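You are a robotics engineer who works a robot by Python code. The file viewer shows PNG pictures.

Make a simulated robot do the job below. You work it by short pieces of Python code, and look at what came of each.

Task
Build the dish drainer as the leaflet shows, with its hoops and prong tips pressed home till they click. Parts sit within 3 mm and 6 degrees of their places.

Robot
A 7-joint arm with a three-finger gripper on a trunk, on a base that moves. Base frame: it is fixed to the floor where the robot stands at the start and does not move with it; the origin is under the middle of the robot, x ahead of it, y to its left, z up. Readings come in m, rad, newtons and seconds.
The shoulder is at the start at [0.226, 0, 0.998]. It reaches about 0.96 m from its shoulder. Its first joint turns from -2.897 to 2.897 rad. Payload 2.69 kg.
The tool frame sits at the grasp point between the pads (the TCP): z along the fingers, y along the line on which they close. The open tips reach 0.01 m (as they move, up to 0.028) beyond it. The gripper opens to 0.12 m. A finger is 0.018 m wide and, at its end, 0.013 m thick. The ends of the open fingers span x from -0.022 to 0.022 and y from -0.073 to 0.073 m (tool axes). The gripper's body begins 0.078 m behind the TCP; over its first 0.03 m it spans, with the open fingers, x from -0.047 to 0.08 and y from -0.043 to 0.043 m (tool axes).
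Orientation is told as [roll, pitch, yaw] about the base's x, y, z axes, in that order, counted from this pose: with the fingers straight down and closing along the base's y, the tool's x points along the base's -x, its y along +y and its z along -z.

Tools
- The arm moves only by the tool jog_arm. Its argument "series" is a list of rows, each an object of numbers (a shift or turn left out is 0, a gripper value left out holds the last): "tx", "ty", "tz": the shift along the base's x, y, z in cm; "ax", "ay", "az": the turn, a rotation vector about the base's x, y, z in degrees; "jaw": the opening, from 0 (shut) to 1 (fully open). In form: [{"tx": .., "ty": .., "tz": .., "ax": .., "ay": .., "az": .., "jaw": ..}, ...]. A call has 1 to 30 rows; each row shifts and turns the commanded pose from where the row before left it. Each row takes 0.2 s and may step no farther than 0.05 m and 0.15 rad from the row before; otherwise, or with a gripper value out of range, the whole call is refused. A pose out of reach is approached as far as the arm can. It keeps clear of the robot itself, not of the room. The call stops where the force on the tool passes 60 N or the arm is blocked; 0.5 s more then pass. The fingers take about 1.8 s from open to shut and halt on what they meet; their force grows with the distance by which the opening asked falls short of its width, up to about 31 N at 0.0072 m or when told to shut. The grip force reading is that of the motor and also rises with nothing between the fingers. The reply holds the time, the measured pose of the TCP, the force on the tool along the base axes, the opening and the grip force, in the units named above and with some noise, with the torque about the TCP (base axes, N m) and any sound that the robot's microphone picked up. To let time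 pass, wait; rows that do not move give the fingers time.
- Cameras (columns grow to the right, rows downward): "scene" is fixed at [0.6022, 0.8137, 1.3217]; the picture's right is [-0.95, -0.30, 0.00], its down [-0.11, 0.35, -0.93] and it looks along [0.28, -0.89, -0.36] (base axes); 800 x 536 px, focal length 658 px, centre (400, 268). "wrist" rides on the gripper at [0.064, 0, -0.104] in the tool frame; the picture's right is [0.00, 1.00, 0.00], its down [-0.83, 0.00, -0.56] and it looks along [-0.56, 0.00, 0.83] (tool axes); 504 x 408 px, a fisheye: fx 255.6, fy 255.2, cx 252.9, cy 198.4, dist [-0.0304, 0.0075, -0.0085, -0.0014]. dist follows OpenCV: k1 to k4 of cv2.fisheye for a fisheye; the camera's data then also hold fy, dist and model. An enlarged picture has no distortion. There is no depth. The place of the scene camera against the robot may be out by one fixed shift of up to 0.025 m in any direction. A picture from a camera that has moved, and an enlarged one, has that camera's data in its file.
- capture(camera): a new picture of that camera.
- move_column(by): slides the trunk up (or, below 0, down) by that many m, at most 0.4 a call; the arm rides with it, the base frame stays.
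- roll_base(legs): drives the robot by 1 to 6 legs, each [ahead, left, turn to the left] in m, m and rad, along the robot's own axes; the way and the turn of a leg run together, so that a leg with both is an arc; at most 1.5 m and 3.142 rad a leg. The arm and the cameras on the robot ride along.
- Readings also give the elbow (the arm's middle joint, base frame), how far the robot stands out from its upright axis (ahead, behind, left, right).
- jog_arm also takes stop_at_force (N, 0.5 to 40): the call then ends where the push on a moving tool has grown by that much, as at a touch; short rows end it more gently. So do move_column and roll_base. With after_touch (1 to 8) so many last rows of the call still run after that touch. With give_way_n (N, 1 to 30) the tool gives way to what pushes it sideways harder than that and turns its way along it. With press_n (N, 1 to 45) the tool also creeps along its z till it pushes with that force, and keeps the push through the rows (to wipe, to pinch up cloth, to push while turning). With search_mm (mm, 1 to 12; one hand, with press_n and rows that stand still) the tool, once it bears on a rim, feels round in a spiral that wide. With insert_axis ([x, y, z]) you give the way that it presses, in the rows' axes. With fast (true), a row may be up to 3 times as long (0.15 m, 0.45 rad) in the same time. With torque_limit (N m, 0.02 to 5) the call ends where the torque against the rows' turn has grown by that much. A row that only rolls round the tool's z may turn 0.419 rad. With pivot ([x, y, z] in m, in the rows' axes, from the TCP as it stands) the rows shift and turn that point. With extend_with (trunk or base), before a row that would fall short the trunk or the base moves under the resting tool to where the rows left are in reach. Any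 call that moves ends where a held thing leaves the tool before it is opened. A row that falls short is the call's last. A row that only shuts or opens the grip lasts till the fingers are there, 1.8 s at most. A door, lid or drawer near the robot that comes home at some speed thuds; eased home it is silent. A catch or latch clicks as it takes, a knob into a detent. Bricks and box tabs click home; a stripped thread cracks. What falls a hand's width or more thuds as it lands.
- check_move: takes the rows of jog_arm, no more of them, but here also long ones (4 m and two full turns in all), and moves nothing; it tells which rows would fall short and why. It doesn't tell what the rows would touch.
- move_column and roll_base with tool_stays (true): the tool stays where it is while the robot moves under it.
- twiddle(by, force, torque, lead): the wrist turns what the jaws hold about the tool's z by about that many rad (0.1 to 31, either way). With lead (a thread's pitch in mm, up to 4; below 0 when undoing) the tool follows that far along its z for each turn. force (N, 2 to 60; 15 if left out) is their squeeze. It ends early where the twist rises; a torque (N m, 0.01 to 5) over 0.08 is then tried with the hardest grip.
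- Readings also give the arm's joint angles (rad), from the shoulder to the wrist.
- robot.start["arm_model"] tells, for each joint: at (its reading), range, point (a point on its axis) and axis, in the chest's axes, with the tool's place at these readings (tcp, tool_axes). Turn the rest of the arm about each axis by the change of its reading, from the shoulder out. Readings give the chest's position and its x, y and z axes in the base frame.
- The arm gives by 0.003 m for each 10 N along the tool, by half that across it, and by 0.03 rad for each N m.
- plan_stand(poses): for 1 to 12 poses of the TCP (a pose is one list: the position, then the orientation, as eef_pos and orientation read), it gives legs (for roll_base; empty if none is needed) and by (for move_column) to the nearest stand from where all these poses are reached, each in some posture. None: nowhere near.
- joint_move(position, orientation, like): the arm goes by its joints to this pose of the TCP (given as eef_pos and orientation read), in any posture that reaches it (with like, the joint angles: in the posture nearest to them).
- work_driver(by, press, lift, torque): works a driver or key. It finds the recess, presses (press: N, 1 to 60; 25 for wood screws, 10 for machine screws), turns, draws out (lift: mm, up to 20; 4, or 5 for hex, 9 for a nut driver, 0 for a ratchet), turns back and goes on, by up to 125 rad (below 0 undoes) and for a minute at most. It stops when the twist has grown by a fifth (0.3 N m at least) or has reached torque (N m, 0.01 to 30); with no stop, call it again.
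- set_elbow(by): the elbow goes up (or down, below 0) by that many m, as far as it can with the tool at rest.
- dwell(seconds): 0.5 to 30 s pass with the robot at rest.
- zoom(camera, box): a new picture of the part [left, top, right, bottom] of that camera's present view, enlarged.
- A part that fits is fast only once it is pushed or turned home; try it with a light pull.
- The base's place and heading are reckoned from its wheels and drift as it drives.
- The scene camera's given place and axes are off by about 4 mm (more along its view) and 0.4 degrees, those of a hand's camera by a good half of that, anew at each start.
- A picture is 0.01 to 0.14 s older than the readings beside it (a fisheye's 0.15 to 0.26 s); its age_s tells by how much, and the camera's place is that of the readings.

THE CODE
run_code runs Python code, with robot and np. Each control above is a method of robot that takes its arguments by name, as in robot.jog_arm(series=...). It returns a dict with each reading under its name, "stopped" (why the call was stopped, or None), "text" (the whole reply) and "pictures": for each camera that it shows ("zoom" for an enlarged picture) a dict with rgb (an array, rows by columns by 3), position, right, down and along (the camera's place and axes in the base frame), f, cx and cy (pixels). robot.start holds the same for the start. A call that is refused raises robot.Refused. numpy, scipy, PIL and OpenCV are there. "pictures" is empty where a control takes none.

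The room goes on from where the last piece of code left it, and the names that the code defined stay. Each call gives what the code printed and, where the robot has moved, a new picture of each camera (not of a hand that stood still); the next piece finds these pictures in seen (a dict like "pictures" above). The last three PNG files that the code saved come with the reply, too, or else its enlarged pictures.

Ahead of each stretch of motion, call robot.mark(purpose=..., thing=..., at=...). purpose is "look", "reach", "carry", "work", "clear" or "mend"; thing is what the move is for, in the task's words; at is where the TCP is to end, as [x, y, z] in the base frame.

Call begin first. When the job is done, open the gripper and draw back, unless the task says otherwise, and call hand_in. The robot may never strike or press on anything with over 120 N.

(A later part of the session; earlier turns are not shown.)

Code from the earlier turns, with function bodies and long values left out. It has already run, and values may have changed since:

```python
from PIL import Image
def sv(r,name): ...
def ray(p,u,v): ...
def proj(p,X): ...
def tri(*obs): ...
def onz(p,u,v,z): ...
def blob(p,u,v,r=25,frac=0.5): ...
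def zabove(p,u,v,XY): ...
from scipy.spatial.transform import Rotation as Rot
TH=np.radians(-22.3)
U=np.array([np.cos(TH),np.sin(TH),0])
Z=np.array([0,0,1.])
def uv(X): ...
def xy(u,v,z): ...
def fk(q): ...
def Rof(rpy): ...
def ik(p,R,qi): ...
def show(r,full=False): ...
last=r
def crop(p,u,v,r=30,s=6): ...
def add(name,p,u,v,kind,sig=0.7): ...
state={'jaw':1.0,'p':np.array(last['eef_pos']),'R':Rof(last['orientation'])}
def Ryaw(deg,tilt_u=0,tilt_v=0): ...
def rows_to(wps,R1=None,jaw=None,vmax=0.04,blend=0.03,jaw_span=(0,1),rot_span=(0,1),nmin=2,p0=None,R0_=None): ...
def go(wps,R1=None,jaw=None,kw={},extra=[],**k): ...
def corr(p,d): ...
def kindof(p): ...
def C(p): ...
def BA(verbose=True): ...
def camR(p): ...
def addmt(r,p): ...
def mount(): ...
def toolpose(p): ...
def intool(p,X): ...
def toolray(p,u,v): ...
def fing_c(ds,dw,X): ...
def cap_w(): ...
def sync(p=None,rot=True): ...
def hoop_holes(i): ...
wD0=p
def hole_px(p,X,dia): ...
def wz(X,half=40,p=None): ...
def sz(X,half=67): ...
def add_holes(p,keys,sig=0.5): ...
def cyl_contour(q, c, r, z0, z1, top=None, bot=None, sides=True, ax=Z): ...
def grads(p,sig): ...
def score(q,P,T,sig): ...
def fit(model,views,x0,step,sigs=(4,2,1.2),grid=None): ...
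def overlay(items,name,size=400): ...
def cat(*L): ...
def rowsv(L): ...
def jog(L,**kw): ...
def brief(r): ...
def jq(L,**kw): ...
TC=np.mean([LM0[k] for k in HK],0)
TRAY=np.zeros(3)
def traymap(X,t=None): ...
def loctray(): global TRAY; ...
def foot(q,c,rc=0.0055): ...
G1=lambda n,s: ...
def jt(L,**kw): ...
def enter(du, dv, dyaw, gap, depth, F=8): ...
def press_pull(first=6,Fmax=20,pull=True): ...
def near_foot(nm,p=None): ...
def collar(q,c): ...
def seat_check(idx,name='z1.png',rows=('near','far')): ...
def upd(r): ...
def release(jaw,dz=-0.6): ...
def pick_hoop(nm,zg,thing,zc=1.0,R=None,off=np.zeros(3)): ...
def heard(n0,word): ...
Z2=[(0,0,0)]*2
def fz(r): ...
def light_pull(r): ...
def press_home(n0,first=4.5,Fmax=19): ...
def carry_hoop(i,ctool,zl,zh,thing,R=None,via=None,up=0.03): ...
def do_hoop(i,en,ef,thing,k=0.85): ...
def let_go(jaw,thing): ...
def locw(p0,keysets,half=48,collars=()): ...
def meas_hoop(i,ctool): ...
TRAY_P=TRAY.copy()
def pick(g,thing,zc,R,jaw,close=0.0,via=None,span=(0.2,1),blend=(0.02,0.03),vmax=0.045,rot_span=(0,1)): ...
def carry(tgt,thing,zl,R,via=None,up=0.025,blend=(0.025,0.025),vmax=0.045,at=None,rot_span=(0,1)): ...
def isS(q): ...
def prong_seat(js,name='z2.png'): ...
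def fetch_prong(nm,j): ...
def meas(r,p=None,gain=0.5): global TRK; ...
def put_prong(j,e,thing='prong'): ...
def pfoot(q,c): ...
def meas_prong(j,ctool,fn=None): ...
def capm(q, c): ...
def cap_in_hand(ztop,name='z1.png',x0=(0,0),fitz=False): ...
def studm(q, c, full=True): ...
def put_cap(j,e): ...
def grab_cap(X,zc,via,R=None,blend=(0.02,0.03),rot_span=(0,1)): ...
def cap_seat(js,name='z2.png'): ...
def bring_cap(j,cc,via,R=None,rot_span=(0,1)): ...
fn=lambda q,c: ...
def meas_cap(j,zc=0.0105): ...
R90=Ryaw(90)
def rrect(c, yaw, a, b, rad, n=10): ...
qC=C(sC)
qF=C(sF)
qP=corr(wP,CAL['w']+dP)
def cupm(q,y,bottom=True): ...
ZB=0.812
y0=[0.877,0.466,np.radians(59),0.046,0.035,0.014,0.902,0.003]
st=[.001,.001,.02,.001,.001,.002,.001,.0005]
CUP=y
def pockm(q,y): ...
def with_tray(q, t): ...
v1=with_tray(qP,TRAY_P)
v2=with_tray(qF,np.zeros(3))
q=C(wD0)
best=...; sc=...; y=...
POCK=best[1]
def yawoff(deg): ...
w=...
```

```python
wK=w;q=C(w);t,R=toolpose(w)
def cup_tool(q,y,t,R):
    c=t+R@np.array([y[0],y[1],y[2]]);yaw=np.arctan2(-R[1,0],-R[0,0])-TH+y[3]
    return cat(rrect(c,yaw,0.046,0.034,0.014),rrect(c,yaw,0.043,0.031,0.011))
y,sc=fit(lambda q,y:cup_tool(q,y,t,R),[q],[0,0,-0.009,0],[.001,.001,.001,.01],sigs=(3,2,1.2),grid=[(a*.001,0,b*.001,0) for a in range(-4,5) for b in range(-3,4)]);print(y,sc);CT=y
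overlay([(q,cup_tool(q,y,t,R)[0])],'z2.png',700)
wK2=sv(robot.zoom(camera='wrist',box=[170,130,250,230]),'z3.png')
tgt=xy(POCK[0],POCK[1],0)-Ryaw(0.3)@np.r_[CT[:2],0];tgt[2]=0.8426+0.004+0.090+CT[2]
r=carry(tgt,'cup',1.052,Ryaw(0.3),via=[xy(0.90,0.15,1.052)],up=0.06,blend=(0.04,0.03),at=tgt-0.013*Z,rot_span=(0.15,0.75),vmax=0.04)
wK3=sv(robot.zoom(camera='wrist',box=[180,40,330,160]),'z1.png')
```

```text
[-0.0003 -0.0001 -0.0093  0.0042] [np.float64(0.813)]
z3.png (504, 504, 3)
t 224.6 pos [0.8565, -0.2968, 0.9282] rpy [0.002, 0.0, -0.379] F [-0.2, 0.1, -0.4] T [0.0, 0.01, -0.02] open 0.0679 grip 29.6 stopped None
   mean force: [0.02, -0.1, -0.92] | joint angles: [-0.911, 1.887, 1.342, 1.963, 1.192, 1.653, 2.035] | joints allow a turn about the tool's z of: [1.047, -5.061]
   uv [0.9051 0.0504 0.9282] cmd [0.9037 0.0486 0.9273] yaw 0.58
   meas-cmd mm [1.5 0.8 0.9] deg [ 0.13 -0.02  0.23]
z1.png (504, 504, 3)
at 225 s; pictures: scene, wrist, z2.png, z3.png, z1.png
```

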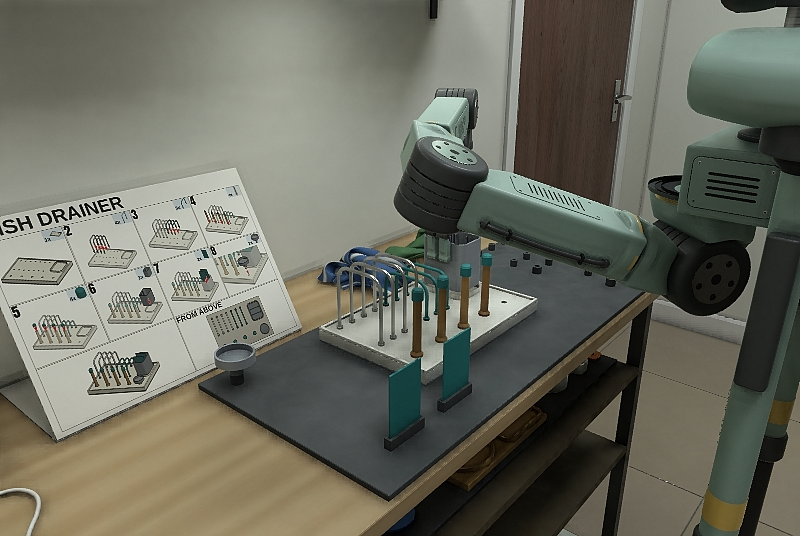

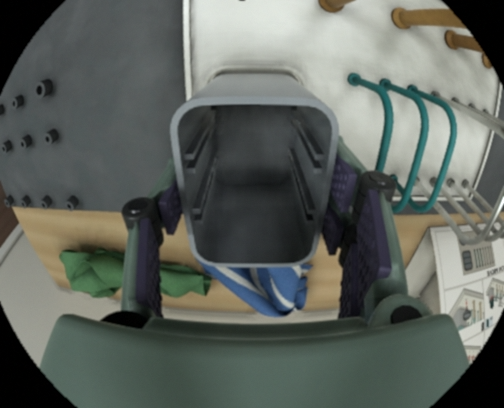

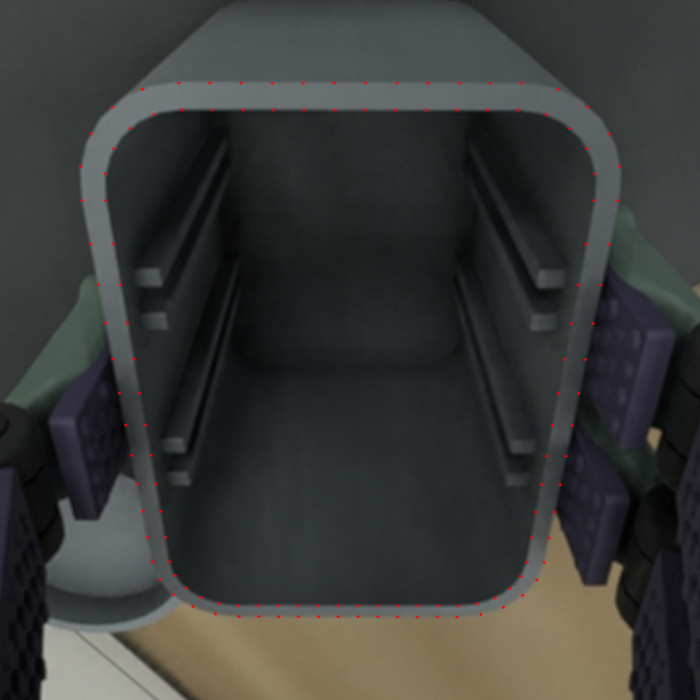

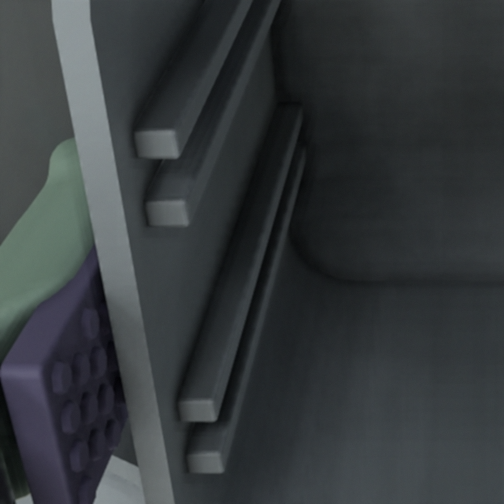

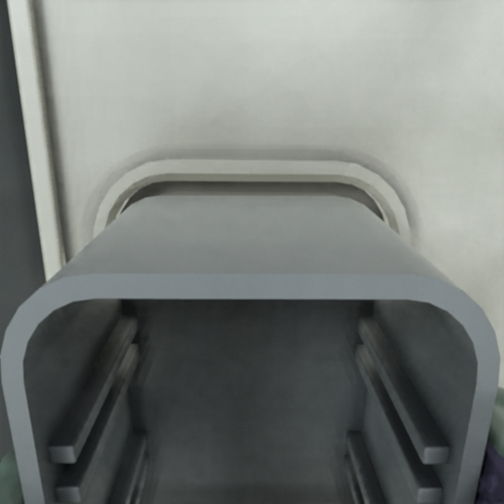

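```python
q=C(wK3);t,R=toolpose(wK3)
def pn(q,y):
    P,T=pockm(q,np.r_[POCK[0]+y[0],POCK[1]+y[1],POCK[2:]]);m=(P@U<POCK[0]+y[0]-0.038);return P[m],T[m]
y,sc=fit(pn,[q],[0,0],[.001]*2,sigs=(2,1.2),grid=[(a*.0004,b*.0004) for a in range(-7,8) for b in range(-7,8)])
cb=t+R@np.array([CT[0],CT[1],CT[2]+0.09]);e=(uv(cb)-[POCK[0]+y[0],POCK[1]+y[1],0.8336])*1000;print(y,sc,'err',e)
P=rrect(cb,np.radians(0.6),0.046,0.034,0.014)[0];P=P[P@U<cb@U-0.036]
overlay([(q,np.vstack([pn(q,y)[0],P]))],'z1.png',700)
sv({'pictures':{'zoom':sz(xy(0.904,0.0486,0.86)[None],50)}},'z2.png')
cap_seat([0,1,2,3],'z3.png')
```

```text
[0.     0.0006] [np.float64(0.59)] err [ 1.6891 -0.6587 13.919 ]
z2.png (536, 800, 3)
tip 0 side,up mm [-0.04  0.25] [np.float64(0.895)]
tip 1 side,up mm [-0.05  0.43] [np.float64(0.718)]
tip 2 side,up mm [0.22 0.2 ] [np.float64(0.823)]
tip 3 side,up mm [-0.2   0.48] [np.float64(0.828)]
at 225 s; pictures: z1.png, z2.png, z3.png
```

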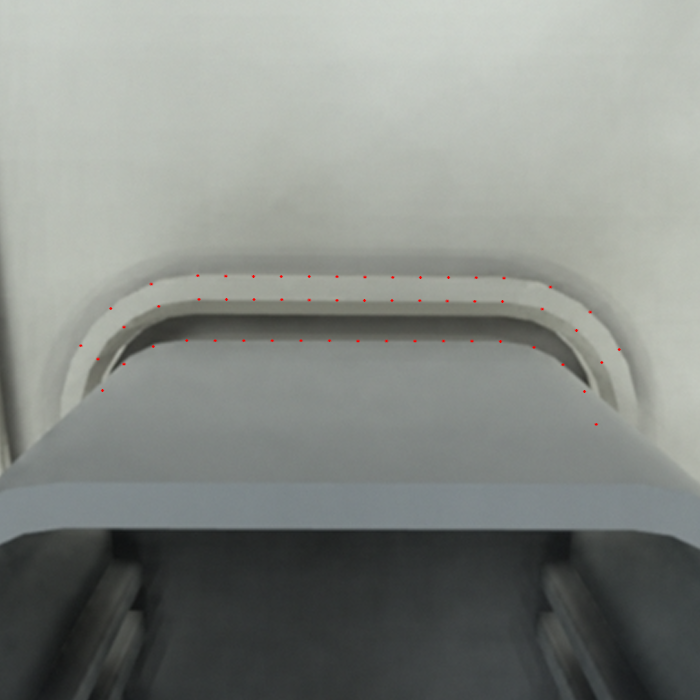

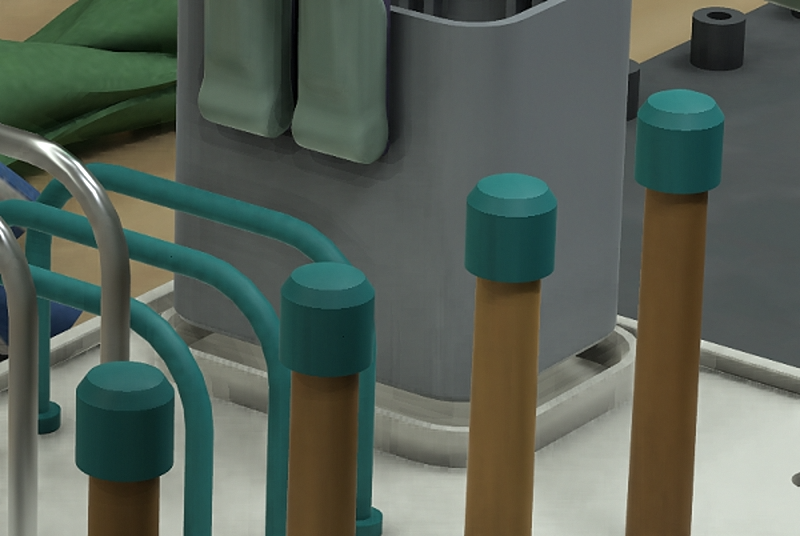

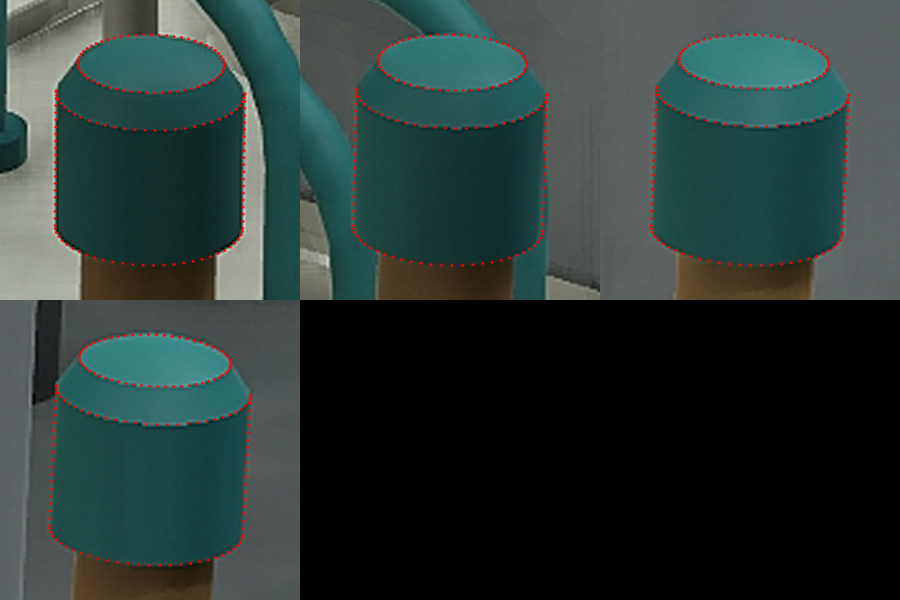

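```python
robot.mark(purpose='carry',thing='cup',at=list(state['p']-0.014*Z))
r=jt([(-0.8,0.6,-1.5,(0,0,-0.1)),(-0.4,0.2,-2.2),(0,0,-2.5),(0,0,-2.5),(0,0,-2.5),(0,0,-1.5),(0,0,-1.2),(0,0,-1.0),(0,0,-0.8)],stop_at_force=4)
for nm,px in [('r1 near',(138,130)),('r1 far',(141,157)),('r2 near',(147,200)),('r2 far',(151,226)),('r3 near',(180,399)),('r3 far',(183,421)),('r4 near',(187,452)),('r4 far',(191,473))]:
    o,d=toolray(wK2,*px);print(nm,o+d*(-0.031+CT[1]-o[1])/d[1]-np.r_[CT[:3]], o+d*(CT[2]+0.006-o[2])/d[2]-np.r_[CT[:3]])
o,d=toolray(wK2,178,143);print('rib edge',o+d*(CT[2]+0.006-o[2])/d[2]-np.r_[CT[:3]])
wK3=sv(robot.zoom(camera='wrist',box=[180,40,330,160]),'z1.png')
sv({'pictures':{'zoom':sz(xy(0.904,0.0486,0.86)[None],50)}},'z2.png')
```

```text
t 226.9 z 0.9154 uv [0.9037 0.0496] F [ 0.6  0.5 -0.4] Finst [0.7, 0.2, -0.4] T [ 0.   -0.05  0.03] open 0.0679 [] stopped in row 9: the force on the tool changed by as much as was asked; the commanded pose now lies on the row's line, as far along as the tool got
r1 near [ 0.0192 -0.031   0.0078] [ 0.02   -0.0305  0.006 ]
r1 far [ 0.0167 -0.031   0.0074] [ 0.0174 -0.0306  0.006 ]
r2 near [ 0.0124 -0.031   0.0071] [ 0.013  -0.0307  0.006 ]
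r2 far [ 0.0097 -0.031   0.0071] [ 0.0103 -0.0307  0.006 ]
r3 near [-0.011  -0.031   0.0075] [-0.0099 -0.0305  0.006 ]
r3 far [-0.0137 -0.031   0.0074] [-0.0127 -0.0306  0.006 ]
r4 near [-0.0177 -0.031   0.007 ] [-0.0168 -0.0307  0.006 ]
r4 far [-0.0208 -0.031   0.0072] [-0.0197 -0.0306  0.006 ]
rib edge [ 0.0187 -0.027   0.006 ]
z1.png (504, 504, 3)
z2.png (536, 800, 3)
at 227 s; pictures: scene, wrist, z1.png, z2.png
```

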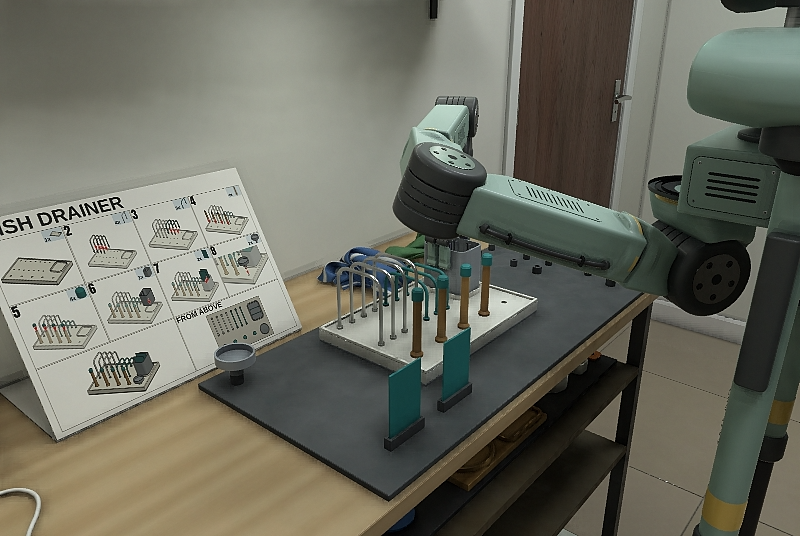

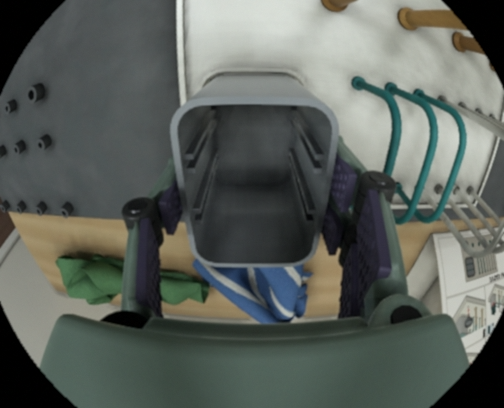

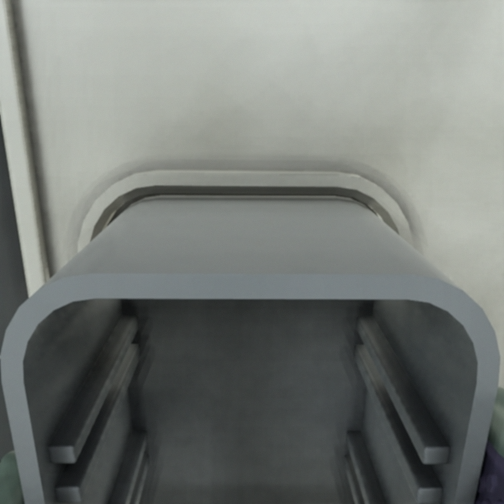

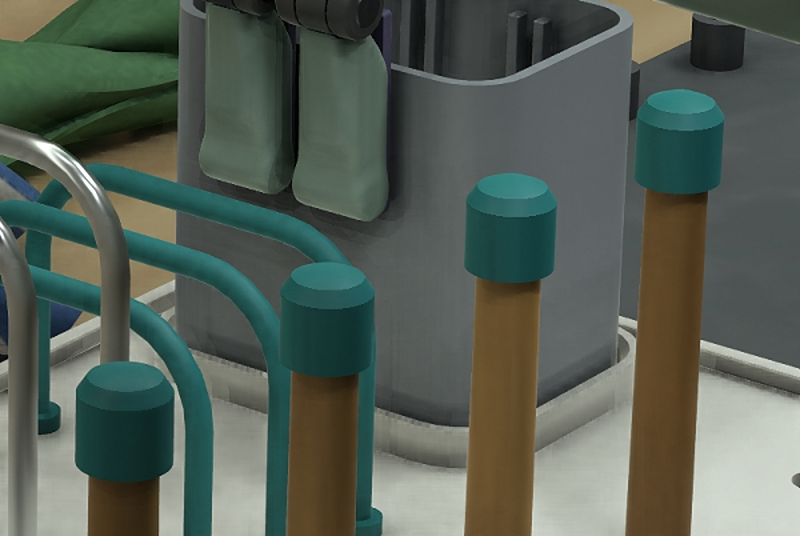

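```python
CUPXY=0.5*(toolpose(cap_w())[0]+np.array(last['eef_pos']))*0.5+0.5*state['p']+Ryaw(0.3)@np.r_[CT[:2],0];print(uv(CUPXY))
robot.mark(purpose='clear',thing='cup',at=list(state['p']+0.06*Z))
r=jt([(0,0,0,None,0.68)])
g=xy(0.6965,0.3272,0.919)-yawoff(90)
r=pick(g,'divider',(1.005,0.995),R90,0.2,close=0.0,span=(0.16,1),rot_span=(0.13,0.85),blend=(0.02,0.025),vmax=0.04)
w=sv(robot.zoom(camera='wrist',box=[195,60,315,200]),'z1.png')
sv({'pictures':{'zoom':sz(xy(0.6965,0.3272,0.87)[None],90)}},'z2.png')
sK=sv({'pictures':{'zoom':sz(xy(0.904,0.0486,0.885)[None],60)}},'z3.png')
```

```text
[0.9035 0.0497 0.915 ]
t 227.7 z 0.9154 uv [0.9037 0.0496] F [-0.3  0.1  0.2] Finst [0.2, 0.0, 0.7] T [-0.02  0.02 -0.02] open 0.0813 [] None
t 232.6 pos [0.7664, 0.0397, 0.92] rpy [0.0, 0.004, 1.185] F [0.0, 0.5, -0.2] T [0.01, 0.01, -0.02] open 0.003 grip 28.3 stopped None
   mean force: [0.12, 0.01, -0.03] | joint angles: [-2.021, 1.777, 1.166, 2.335, 1.136, 1.707, 1.189] | joints allow a turn about the tool's z of: [1.92, -0.698]
   uv [0.694  0.3275 0.92  ] cmd [0.6945 0.3287 0.919 ] yaw 90.2
   meas-cmd mm [-1.1 -1.   0.9] deg [-0.24  0.02  0.18]
z1.png (504, 504, 3)
z2.png (536, 800, 3)
z3.png (536, 800, 3)
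at 233 s; pictures: scene, wrist, z1.png, z2.png, z3.png
```

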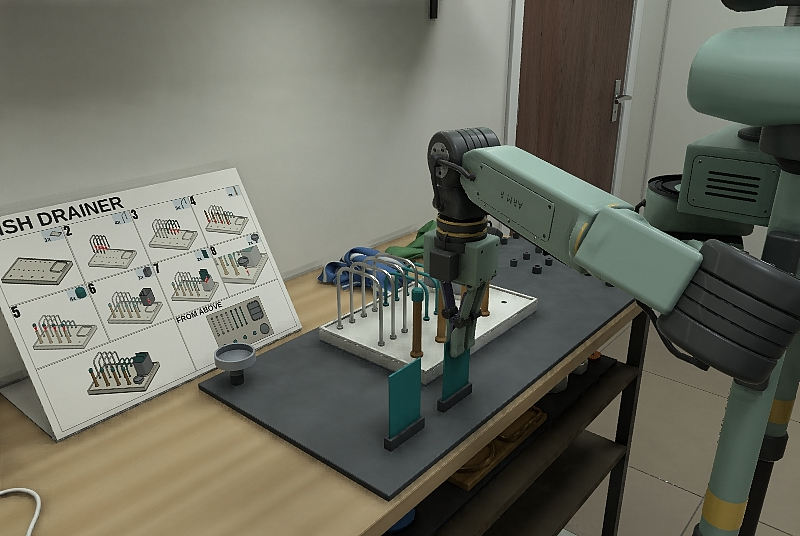

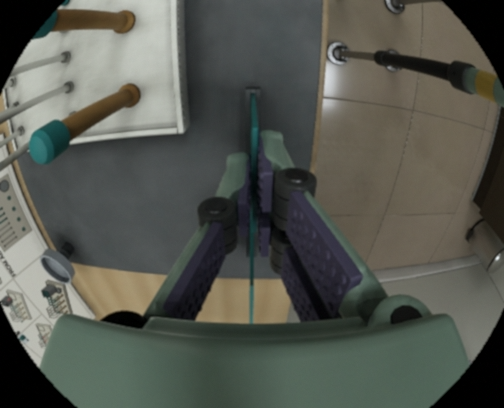

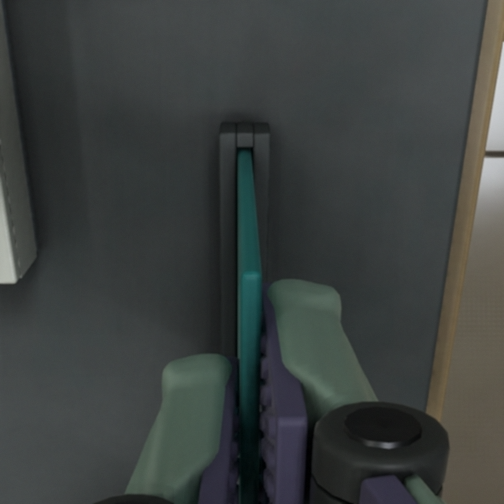

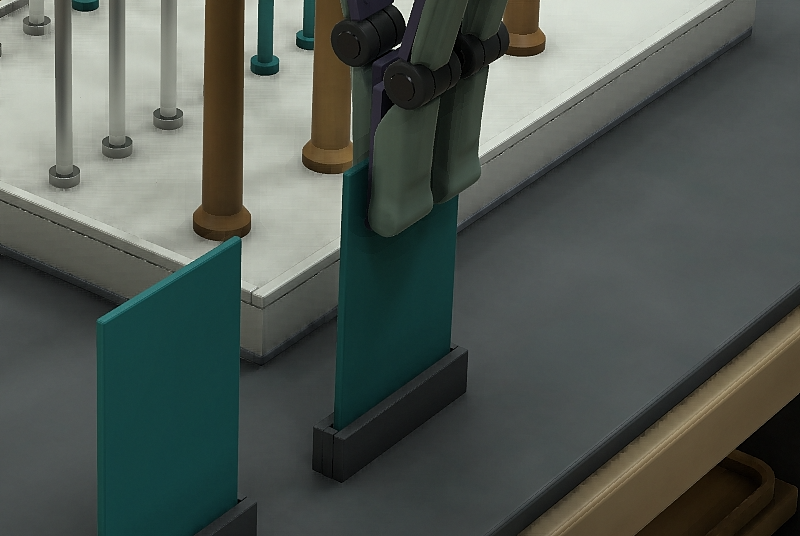

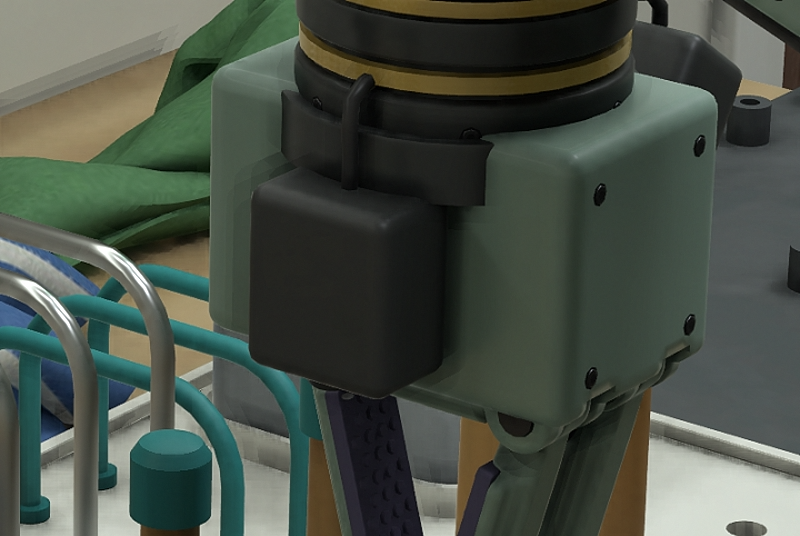

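```python
o,d=toolray(w,252,275);print('top corner',o+d*(0.005-o[2])/d[2])
o,d=toolray(w,245.5,150);print('edge at holder',o+d*(0.092-o[2])/d[2])
tgt=CUPXY+0.015*U-yawoff(90);tgt[2]=1.037
p0=state['p'];wps=[np.r_[p0[:2],0.99],xy(0.735,0.22,1.066),np.r_[tgt[:2],1.062],tgt];RD=Ryaw(90.3)
rows=rows_to(wps,RD,blend=[0.04,0.06,0.02],vmax=0.04);ck=robot.check_move(series=rows)['text'];print(ck)
if 'every row' in ck:
    robot.mark(purpose='carry',thing='divider',at=list(tgt-0.093*Z))
    r=go(wps,RD,blend=[0.04,0.06,0.02],vmax=0.04,extra=[{},{}]);meas(r,gain=0.3)
    wV=sv(robot.zoom(camera='wrist',box=[195,50,315,170]),'z1.png')
    sV=sv({'pictures':{'zoom':sz(xy(0.904,0.0486,0.92)[None],45)}},'z2.png')
```

```text
top corner [0.0282 0.0002 0.005 ]
edge at holder [ 0.0288 -0.0008  0.092 ]
every row is in reach
t 236.1 pos [0.8655, -0.3, 1.037] rpy [0.0, 0.004, 1.185] F [-0.2, -0.2, -0.5] T [0.01, -0.03, 0.0] open 0.003 grip 28.4 stopped None
   mean force: [0.21, 0.28, -0.21] | joint angles: [-0.883, 2.03, 1.216, 1.749, 1.04, 1.798, 0.56] | joints allow a turn about the tool's z of: [2.443, -3.491]
   uv [0.9146 0.0509 1.037 ] cmd [0.9165 0.0512 1.037 ] yaw 90.2
   meas-cmd mm [-1.9 -0.4  0.2] deg [-0.19  0.03 -0.12]
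z1.png (504, 504, 3)
z2.png (536, 800, 3)
at 236 s; pictures: scene, wrist, z1.png, z2.png
```

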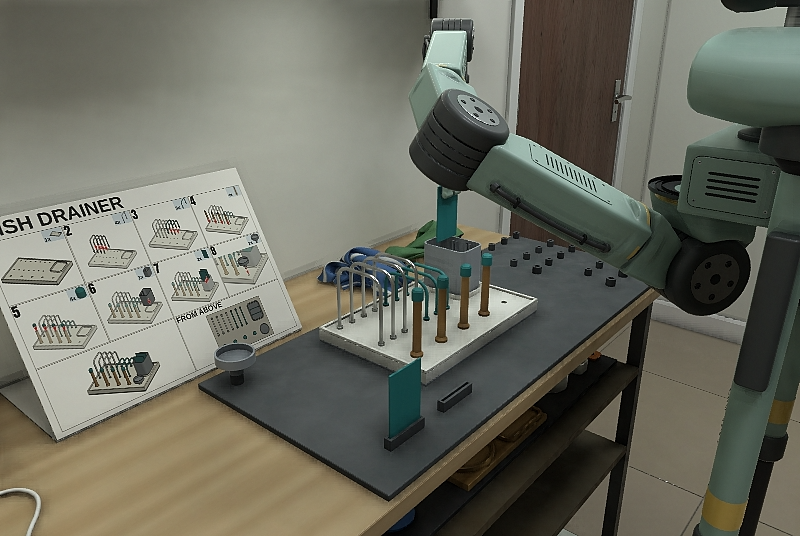

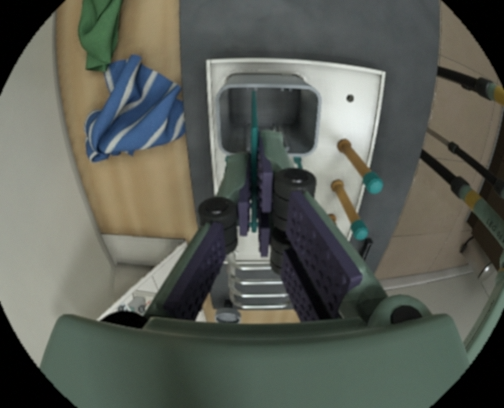

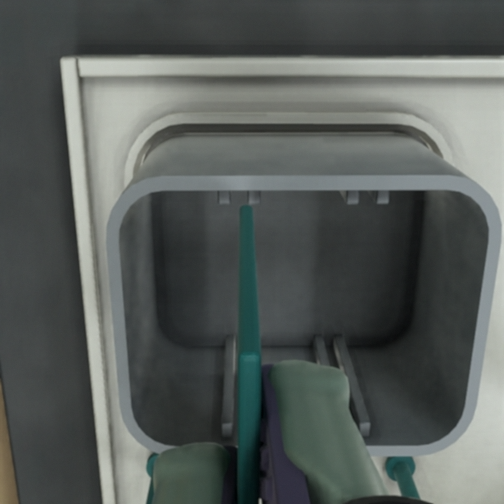

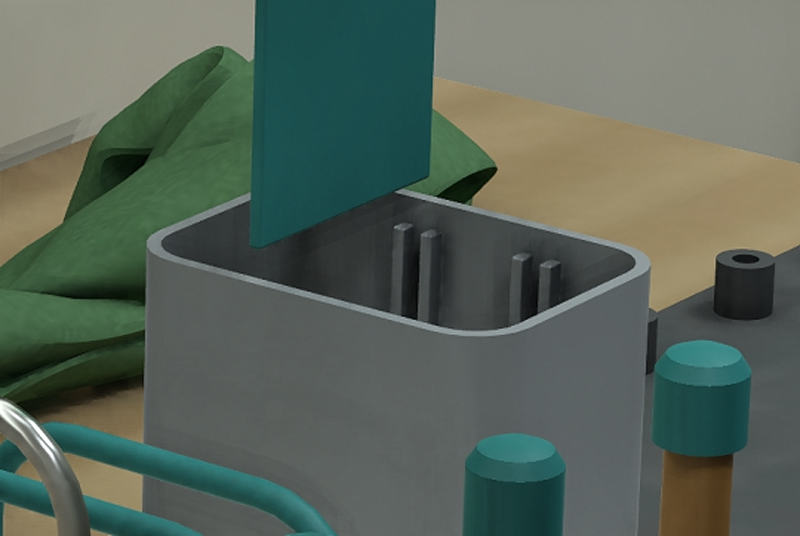

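```python
ZR=0.9236
def rim(y,z=None):
    c=xy(y[0],y[1],ZR if z is None else z);return cat(rrect(c,y[2],0.046,0.034,0.014,n=14),rrect(c,y[2],0.043,0.031,0.011,n=14))
def seg(a,b,n): 
    d=(b-a)/np.linalg.norm(b-a);return np.linspace(a,b,n),np.tile(d,(n,1))
def divm(q,y,R):
    # y: u,v,z of the lower edge's middle, yaw, half width
    c=xy(*y[:3]);a=TH+y[3];eu=np.array([np.cos(a),np.sin(a),0]);ev=np.array([-np.sin(a),np.cos(a),0]);up=-R[:,2];h=0.0015;hw=y[4]
    if isS(q):
        A,B,D=c-eu*h-ev*hw,c-eu*h+ev*hw,c+eu*h+ev*hw
        return cat(seg(A+ev*.002,B-ev*.002,30),seg(A+up*.002,A+up*.025,20),seg(D+up*.002,D+up*.025,20))
    A,B=c-eu*h-ev*hw,c+eu*h-ev*hw
    return cat(seg(A+up*.002,A+up*.03,15),seg(B+up*.002,B+up*.03,15),seg(A+eu*.0007,B-eu*.0007,8))
def meas_div(sg,hw=None):
    p=cap_w();t,R=toolpose(p)
    qw=C(robot.zoom(camera='wrist',box=[190,50,330,170])['pictures']['zoom']);qs=C(sz(xy(0.904,0.0486,0.925)[None],55))
    cs,s1=fit(lambda q,y:rim(y),[qs],[*uv(CUPXY)[:2],0.005],[.001,.001,.01],sigs=(3,2,1.2))
    def near_rim(y):
        P,T=rim(y[:3],y[3]);k=proj(qw,P);pf=proj(C(p),P);m=~((pf[:,0]>220)&(pf[:,0]<300)&(pf[:,1]>128));return P[m],T[m]
    cw,s2=fit(lambda q,y:near_rim(y),[qw],[*cs,ZR],[.001,.001,.01,.001],sigs=(3,2,1.2),grid=[(a*.0008,b*.0008,0,0) for a in range(-5,6) for b in range(-5,6)])
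    print('cup scene',cs,s1,'wrist',cw,s2)
    dR=Rot.from_rotvec([0,0,cs[2]-cw[2]]);q2=dict(qw);q2['position']=dR.apply(qw['position']-xy(cw[0],cw[1],cw[3]))+xy(cs[0],cs[1],ZR)
    for k in('right','down','along'): q2[k]=dR.apply(qw[k])
    b0=uv(t+q2['position']-qw['position']+R@np.array([-0.0015,-0.0008,0.105]))
    if hw is None: y,s3=fit(lambda q,y:divm(q,y,R),[q2,qs],[*b0,0.005,0.030],[.001,.001,.001,.01,.0005],sigs=(3,2,1.2),grid=[(a*.0008,b*.0008,c*.001,0,0) for a in range(-3,4) for b in range(-3,4) for c in range(-4,5)])
    else:
        y,s3=fit(lambda q,y:divm(q,np.r_[y,hw],R),[q2,qs],[*b0,0.005],[.001,.001,.001,.01],sigs=(3,2,1.2),grid=[(a*.0008,b*.0008,c*.001,0) for a in range(-3,4) for b in range(-3,4) for c in range(-4,5)]);y=np.r_[y,hw]
    ca,sa=np.cos(cs[2]),np.sin(cs[2]);slot=np.array([cs[0]+sg*0.015*ca,cs[1]+sg*0.015*sa,ZR])
    ribs=np.array([xy(slot[0]+du*ca-dv*sa,slot[1]+du*sa+dv*ca,ZR-0.006) for du in(-.0021,.0021) for dv in(-.027,-.029,.027,.029)])
    overlay([(q,np.vstack([divm(q,y,R)[0],rim(cs)[0],ribs])) for q in(q2,qs)],'z1.png',750)
    e=(y[:3]-slot)*1000;dy=np.degrees(y[3]-cs[2]);print('div',y,s3,'err',e.round(2),'yaw err',round(dy,2),'len below TCP',round(t[2]-y[2],4));return e,dy,y[4]
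e,dy,HW=meas_div(+1)
```

```text
cup scene [0.9039 0.0491 0.0078] [np.float64(0.803)] wrist [0.9016 0.0506 0.0081 0.924 ] [np.float64(0.773)]
div [ 0.9177  0.0498  0.93   -0.005   0.0293] [np.float64(0.689), np.float64(0.842)] err [-1.21  0.58  6.45] yaw err -0.73 len below TCP 0.1073
at 236 s; pictures: z1.png
```

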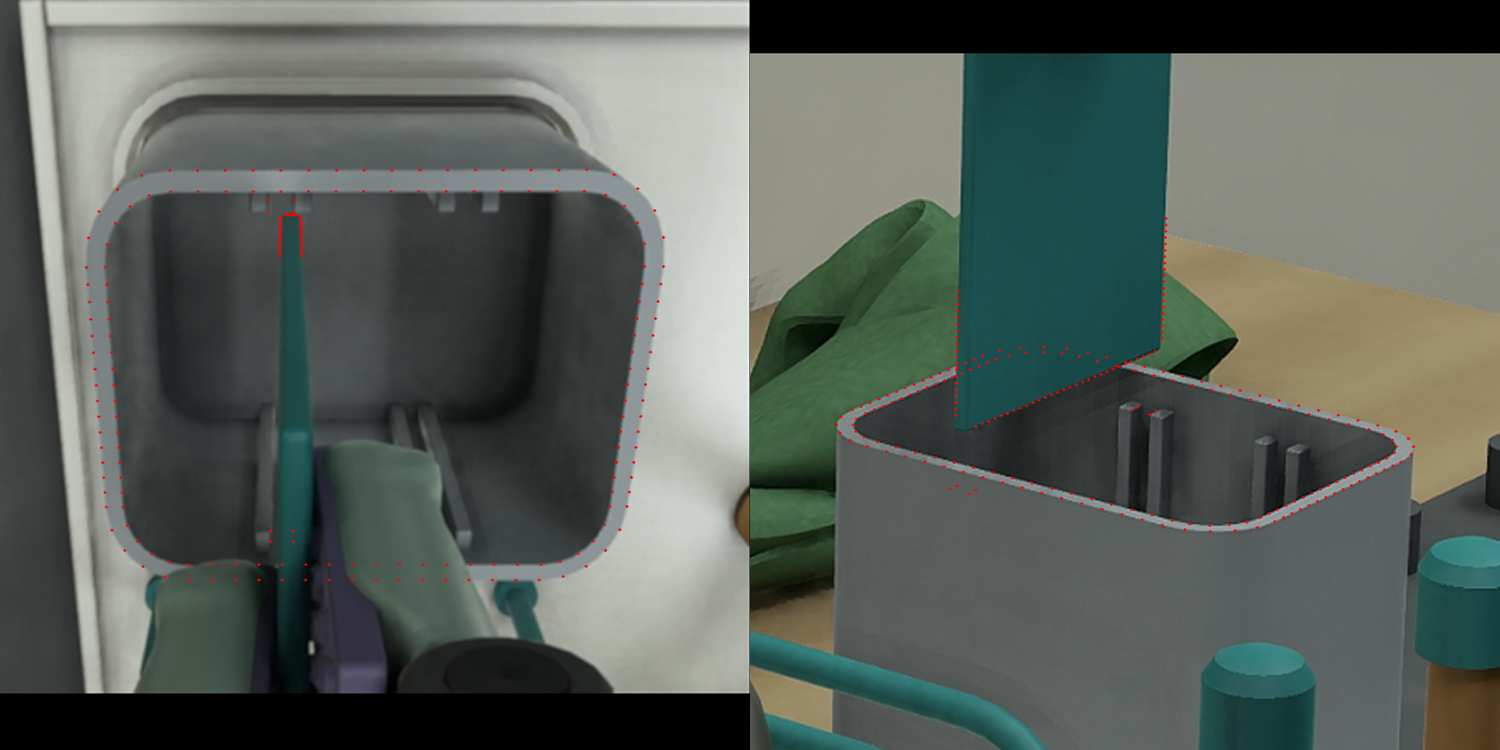

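```python
robot.mark(purpose='work',thing='divider',at=list(state['p']-0.093*Z))
r=jt([(0.7,-0.3,-2,(0,0,0.2)),(0.3,-0.1,-2,(0,0,0.1))]+[(0,0,-1.8)]*7,stop_at_force=3)
if not r['stopped']:
    r=jt([(0,0,-5)]*14+[(0,0,-2.5),(0,0,-1.5)]+[(0,0,-1.0)]*7,stop_at_force=4)
wV=sv(robot.zoom(camera='wrist',box=[150,50,360,260]),'z1.png')
sV=sv({'pictures':{'zoom':sz(xy(0.904,0.0486,0.92)[None],45)}},'z2.png')
```

```text
t 237.7 z 1.0311 uv [0.9171 0.0508] F [ 0.1 -0.2  0.6] Finst [0.0, -0.2, 0.6] T [ 0.   -0.03  0.  ] open 0.003 [] stopped in row 6: the force on the tool changed by as much as was asked; the commanded pose now lies on the row's line, as far along as the tool got
z1.png (504, 504, 3)
z2.png (536, 800, 3)
at 238 s; pictures: scene, wrist, z1.png, z2.png
```

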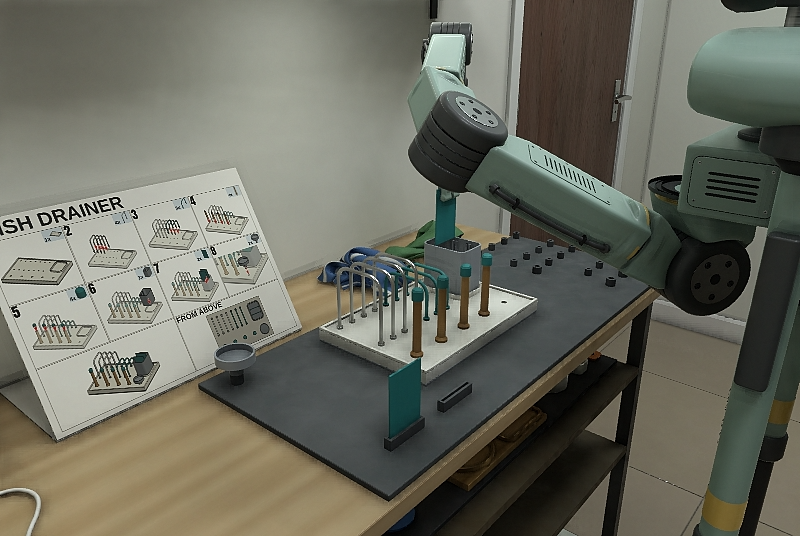

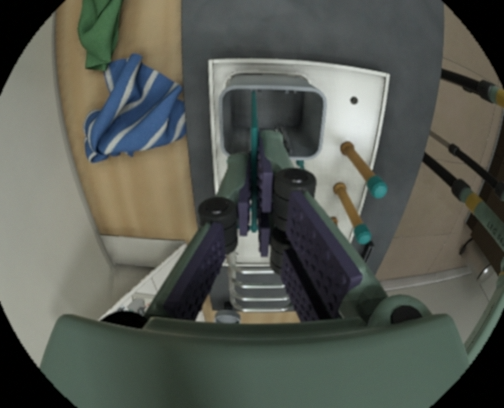

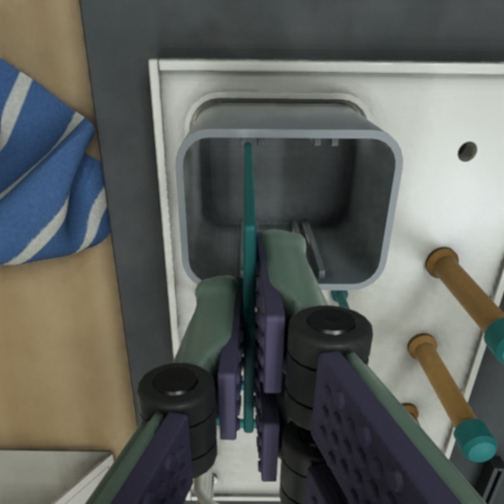

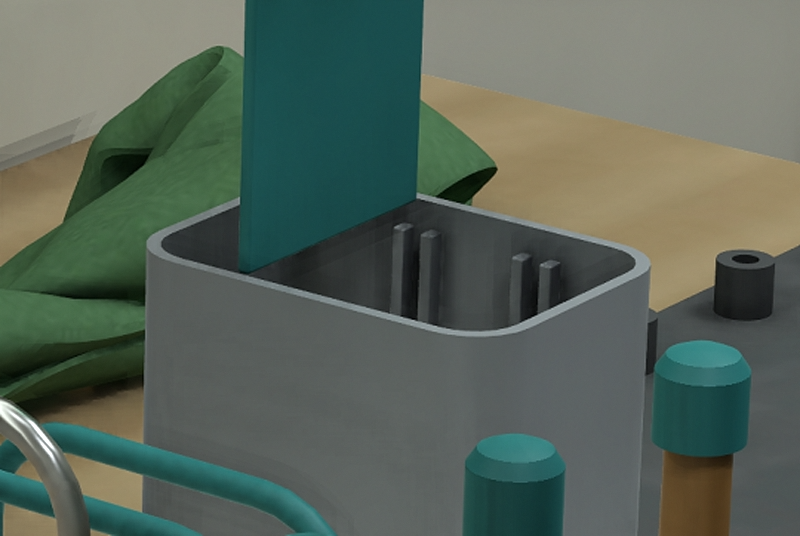

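```python
e,dy,hw=meas_div(+1)
wV=sv(robot.zoom(camera='wrist',box=[225,60,285,120]),'z2.png')
q=C(wV);print(q['f'])
sv(robot.zoom(camera='scene',box=[425,228,475,261]),'z3.png')
```

```text
cup scene [0.9039 0.0493 0.0124] [np.float64(0.768)] wrist [0.9009 0.051  0.0106 0.9236] [np.float64(0.806)]
div [0.9203 0.0503 0.9243 0.0232 0.0301] [np.float64(0.757), np.float64(0.833)] err [1.45 0.82 0.74] yaw err 0.62 len below TCP 0.1068
z2.png (504, 504, 3)
1709.2
z3.png (536, 800, 3)
at 238 s; pictures: z1.png, z2.png, z3.png
```

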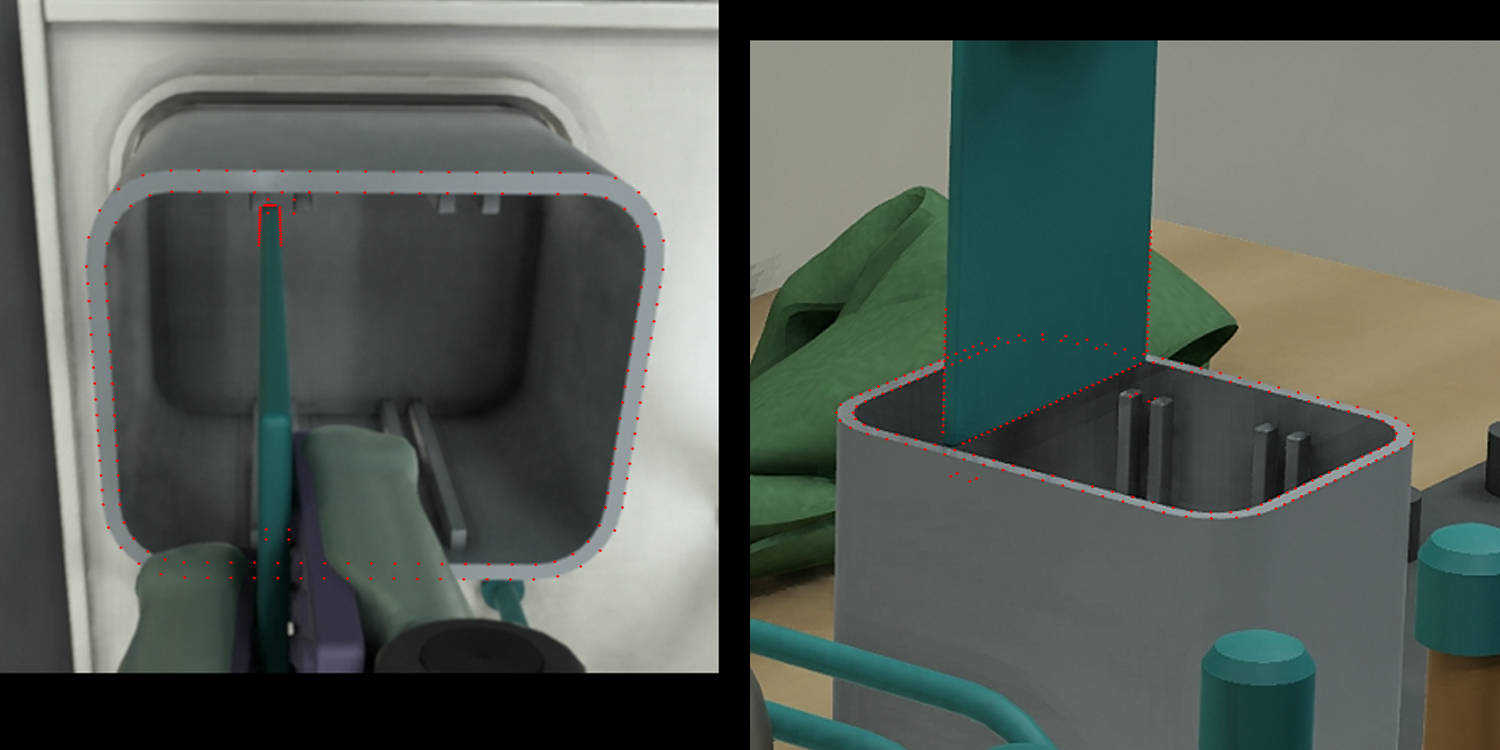

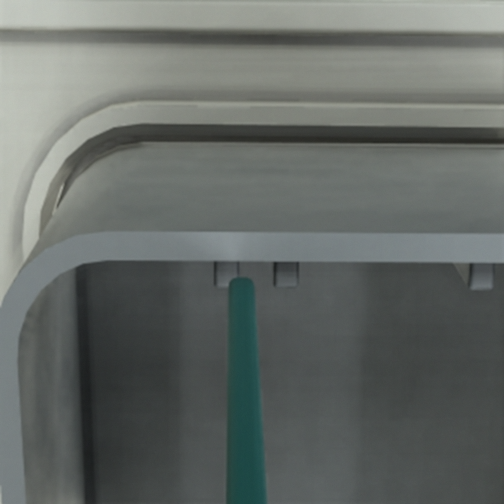

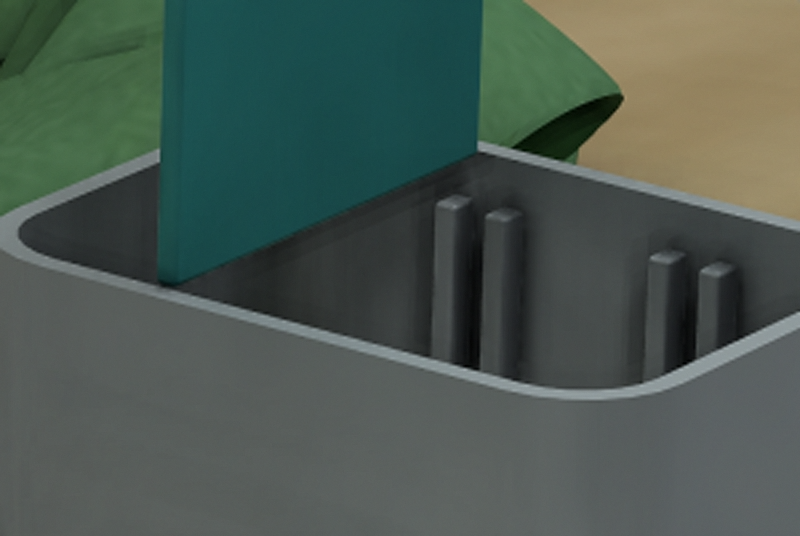

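```python
r=jt([(-1.2,-0.7,0.8),(-0.5,-0.35,0),(0,0,-1.3),(0,0,-1.6),(0,0,-1.6)]+Z2,stop_at_force=3)
def slot_view():
    w=robot.zoom(camera='wrist',box=[225,60,285,120])['pictures']['zoom'];Image.fromarray(w['rgb']).resize((800,800),Image.BICUBIC).save('z2.png');return w
w=slot_view()
sv(robot.zoom(camera='scene',box=[425,228,475,261]),'z3.png')
```

```text
t 239.3 z 1.0278 uv [0.9147 0.05  ] F [-0.1 -0.  -0.1] Finst [-0.1, -0.6, -0.4] T [ 0.01 -0.01  0.02] open 0.003 [] None
z3.png (536, 800, 3)
at 239 s; pictures: scene, wrist, z2.png, z3.png
```

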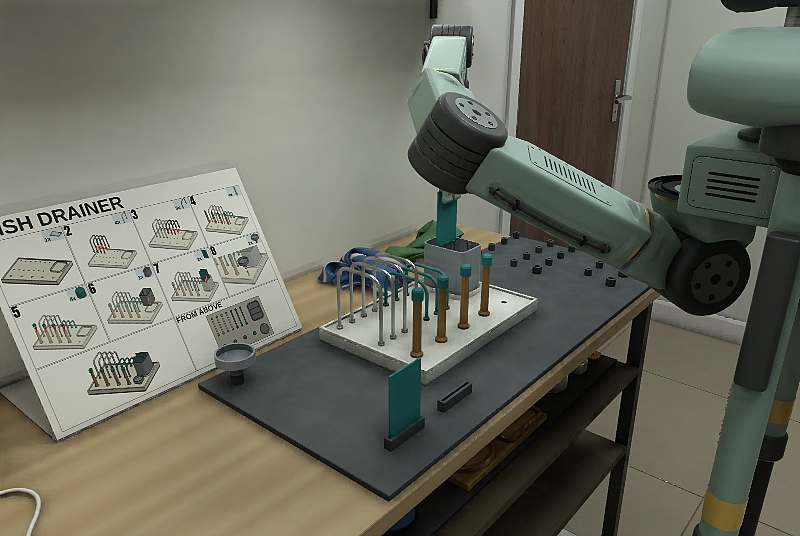

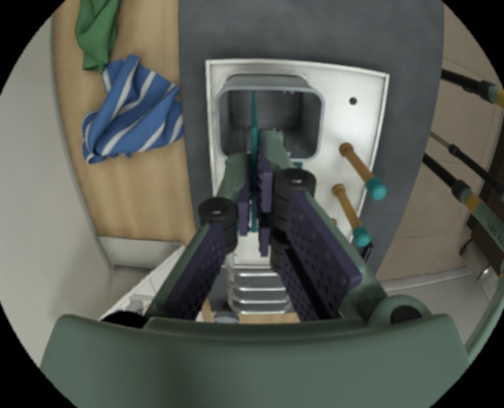

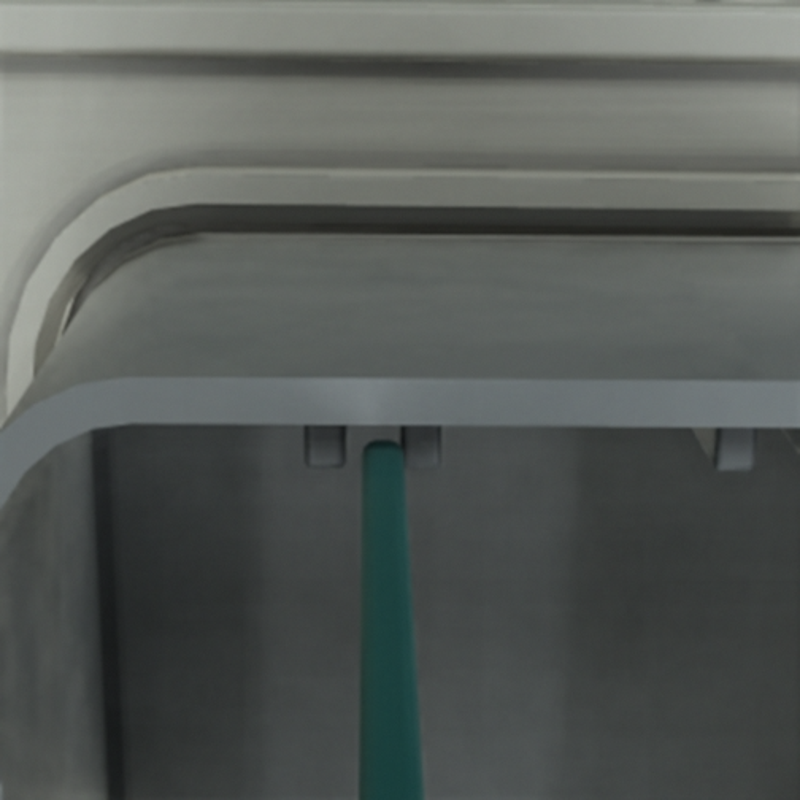

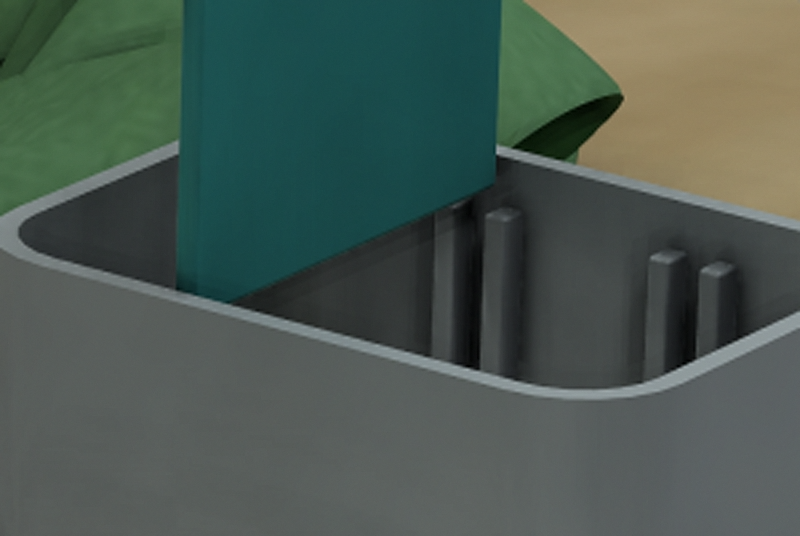

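```python
r=jt([(0.5,0,-0.6),(0,0,-1.0),(0,0,-1.2),(0,0,-1.5),(0,0,-1.8),(0,0,-2.5)],stop_at_force=3)
if not r['stopped']:
    r=jt([(0,0,-5)]*13+[(0,0,-3),(0,0,-2)]+[(0,0,-1.2)]*8,stop_at_force=5)
wV=sv(robot.zoom(camera='wrist',box=[150,50,360,260]),'z1.png')
sV=sv({'pictures':{'zoom':sz(xy(0.904,0.0486,0.90)[None],45)}},'z2.png')
```

```text
t 240.9 z 1.0206 uv [0.9155 0.0499] F [ 0.3 -0.2  0.4] Finst [0.2, -0.3, 0.4] T [ 0.02 -0.02  0.  ] open 0.003 [] None
t 245.6 z 0.9451 uv [0.9137 0.0491] F [0.9 0.2 0.9] Finst [0.9, -0.1, 0.9] T [ 0.   -0.03  0.  ] open 0.003 [] stopped in row 21: the force on the tool changed by as much as was asked; the commanded pose now lies on the row's line, as far along as the tool got
z1.png (504, 504, 3)
z2.png (536, 800, 3)
at 246 s; pictures: scene, wrist, z1.png, z2.png
```

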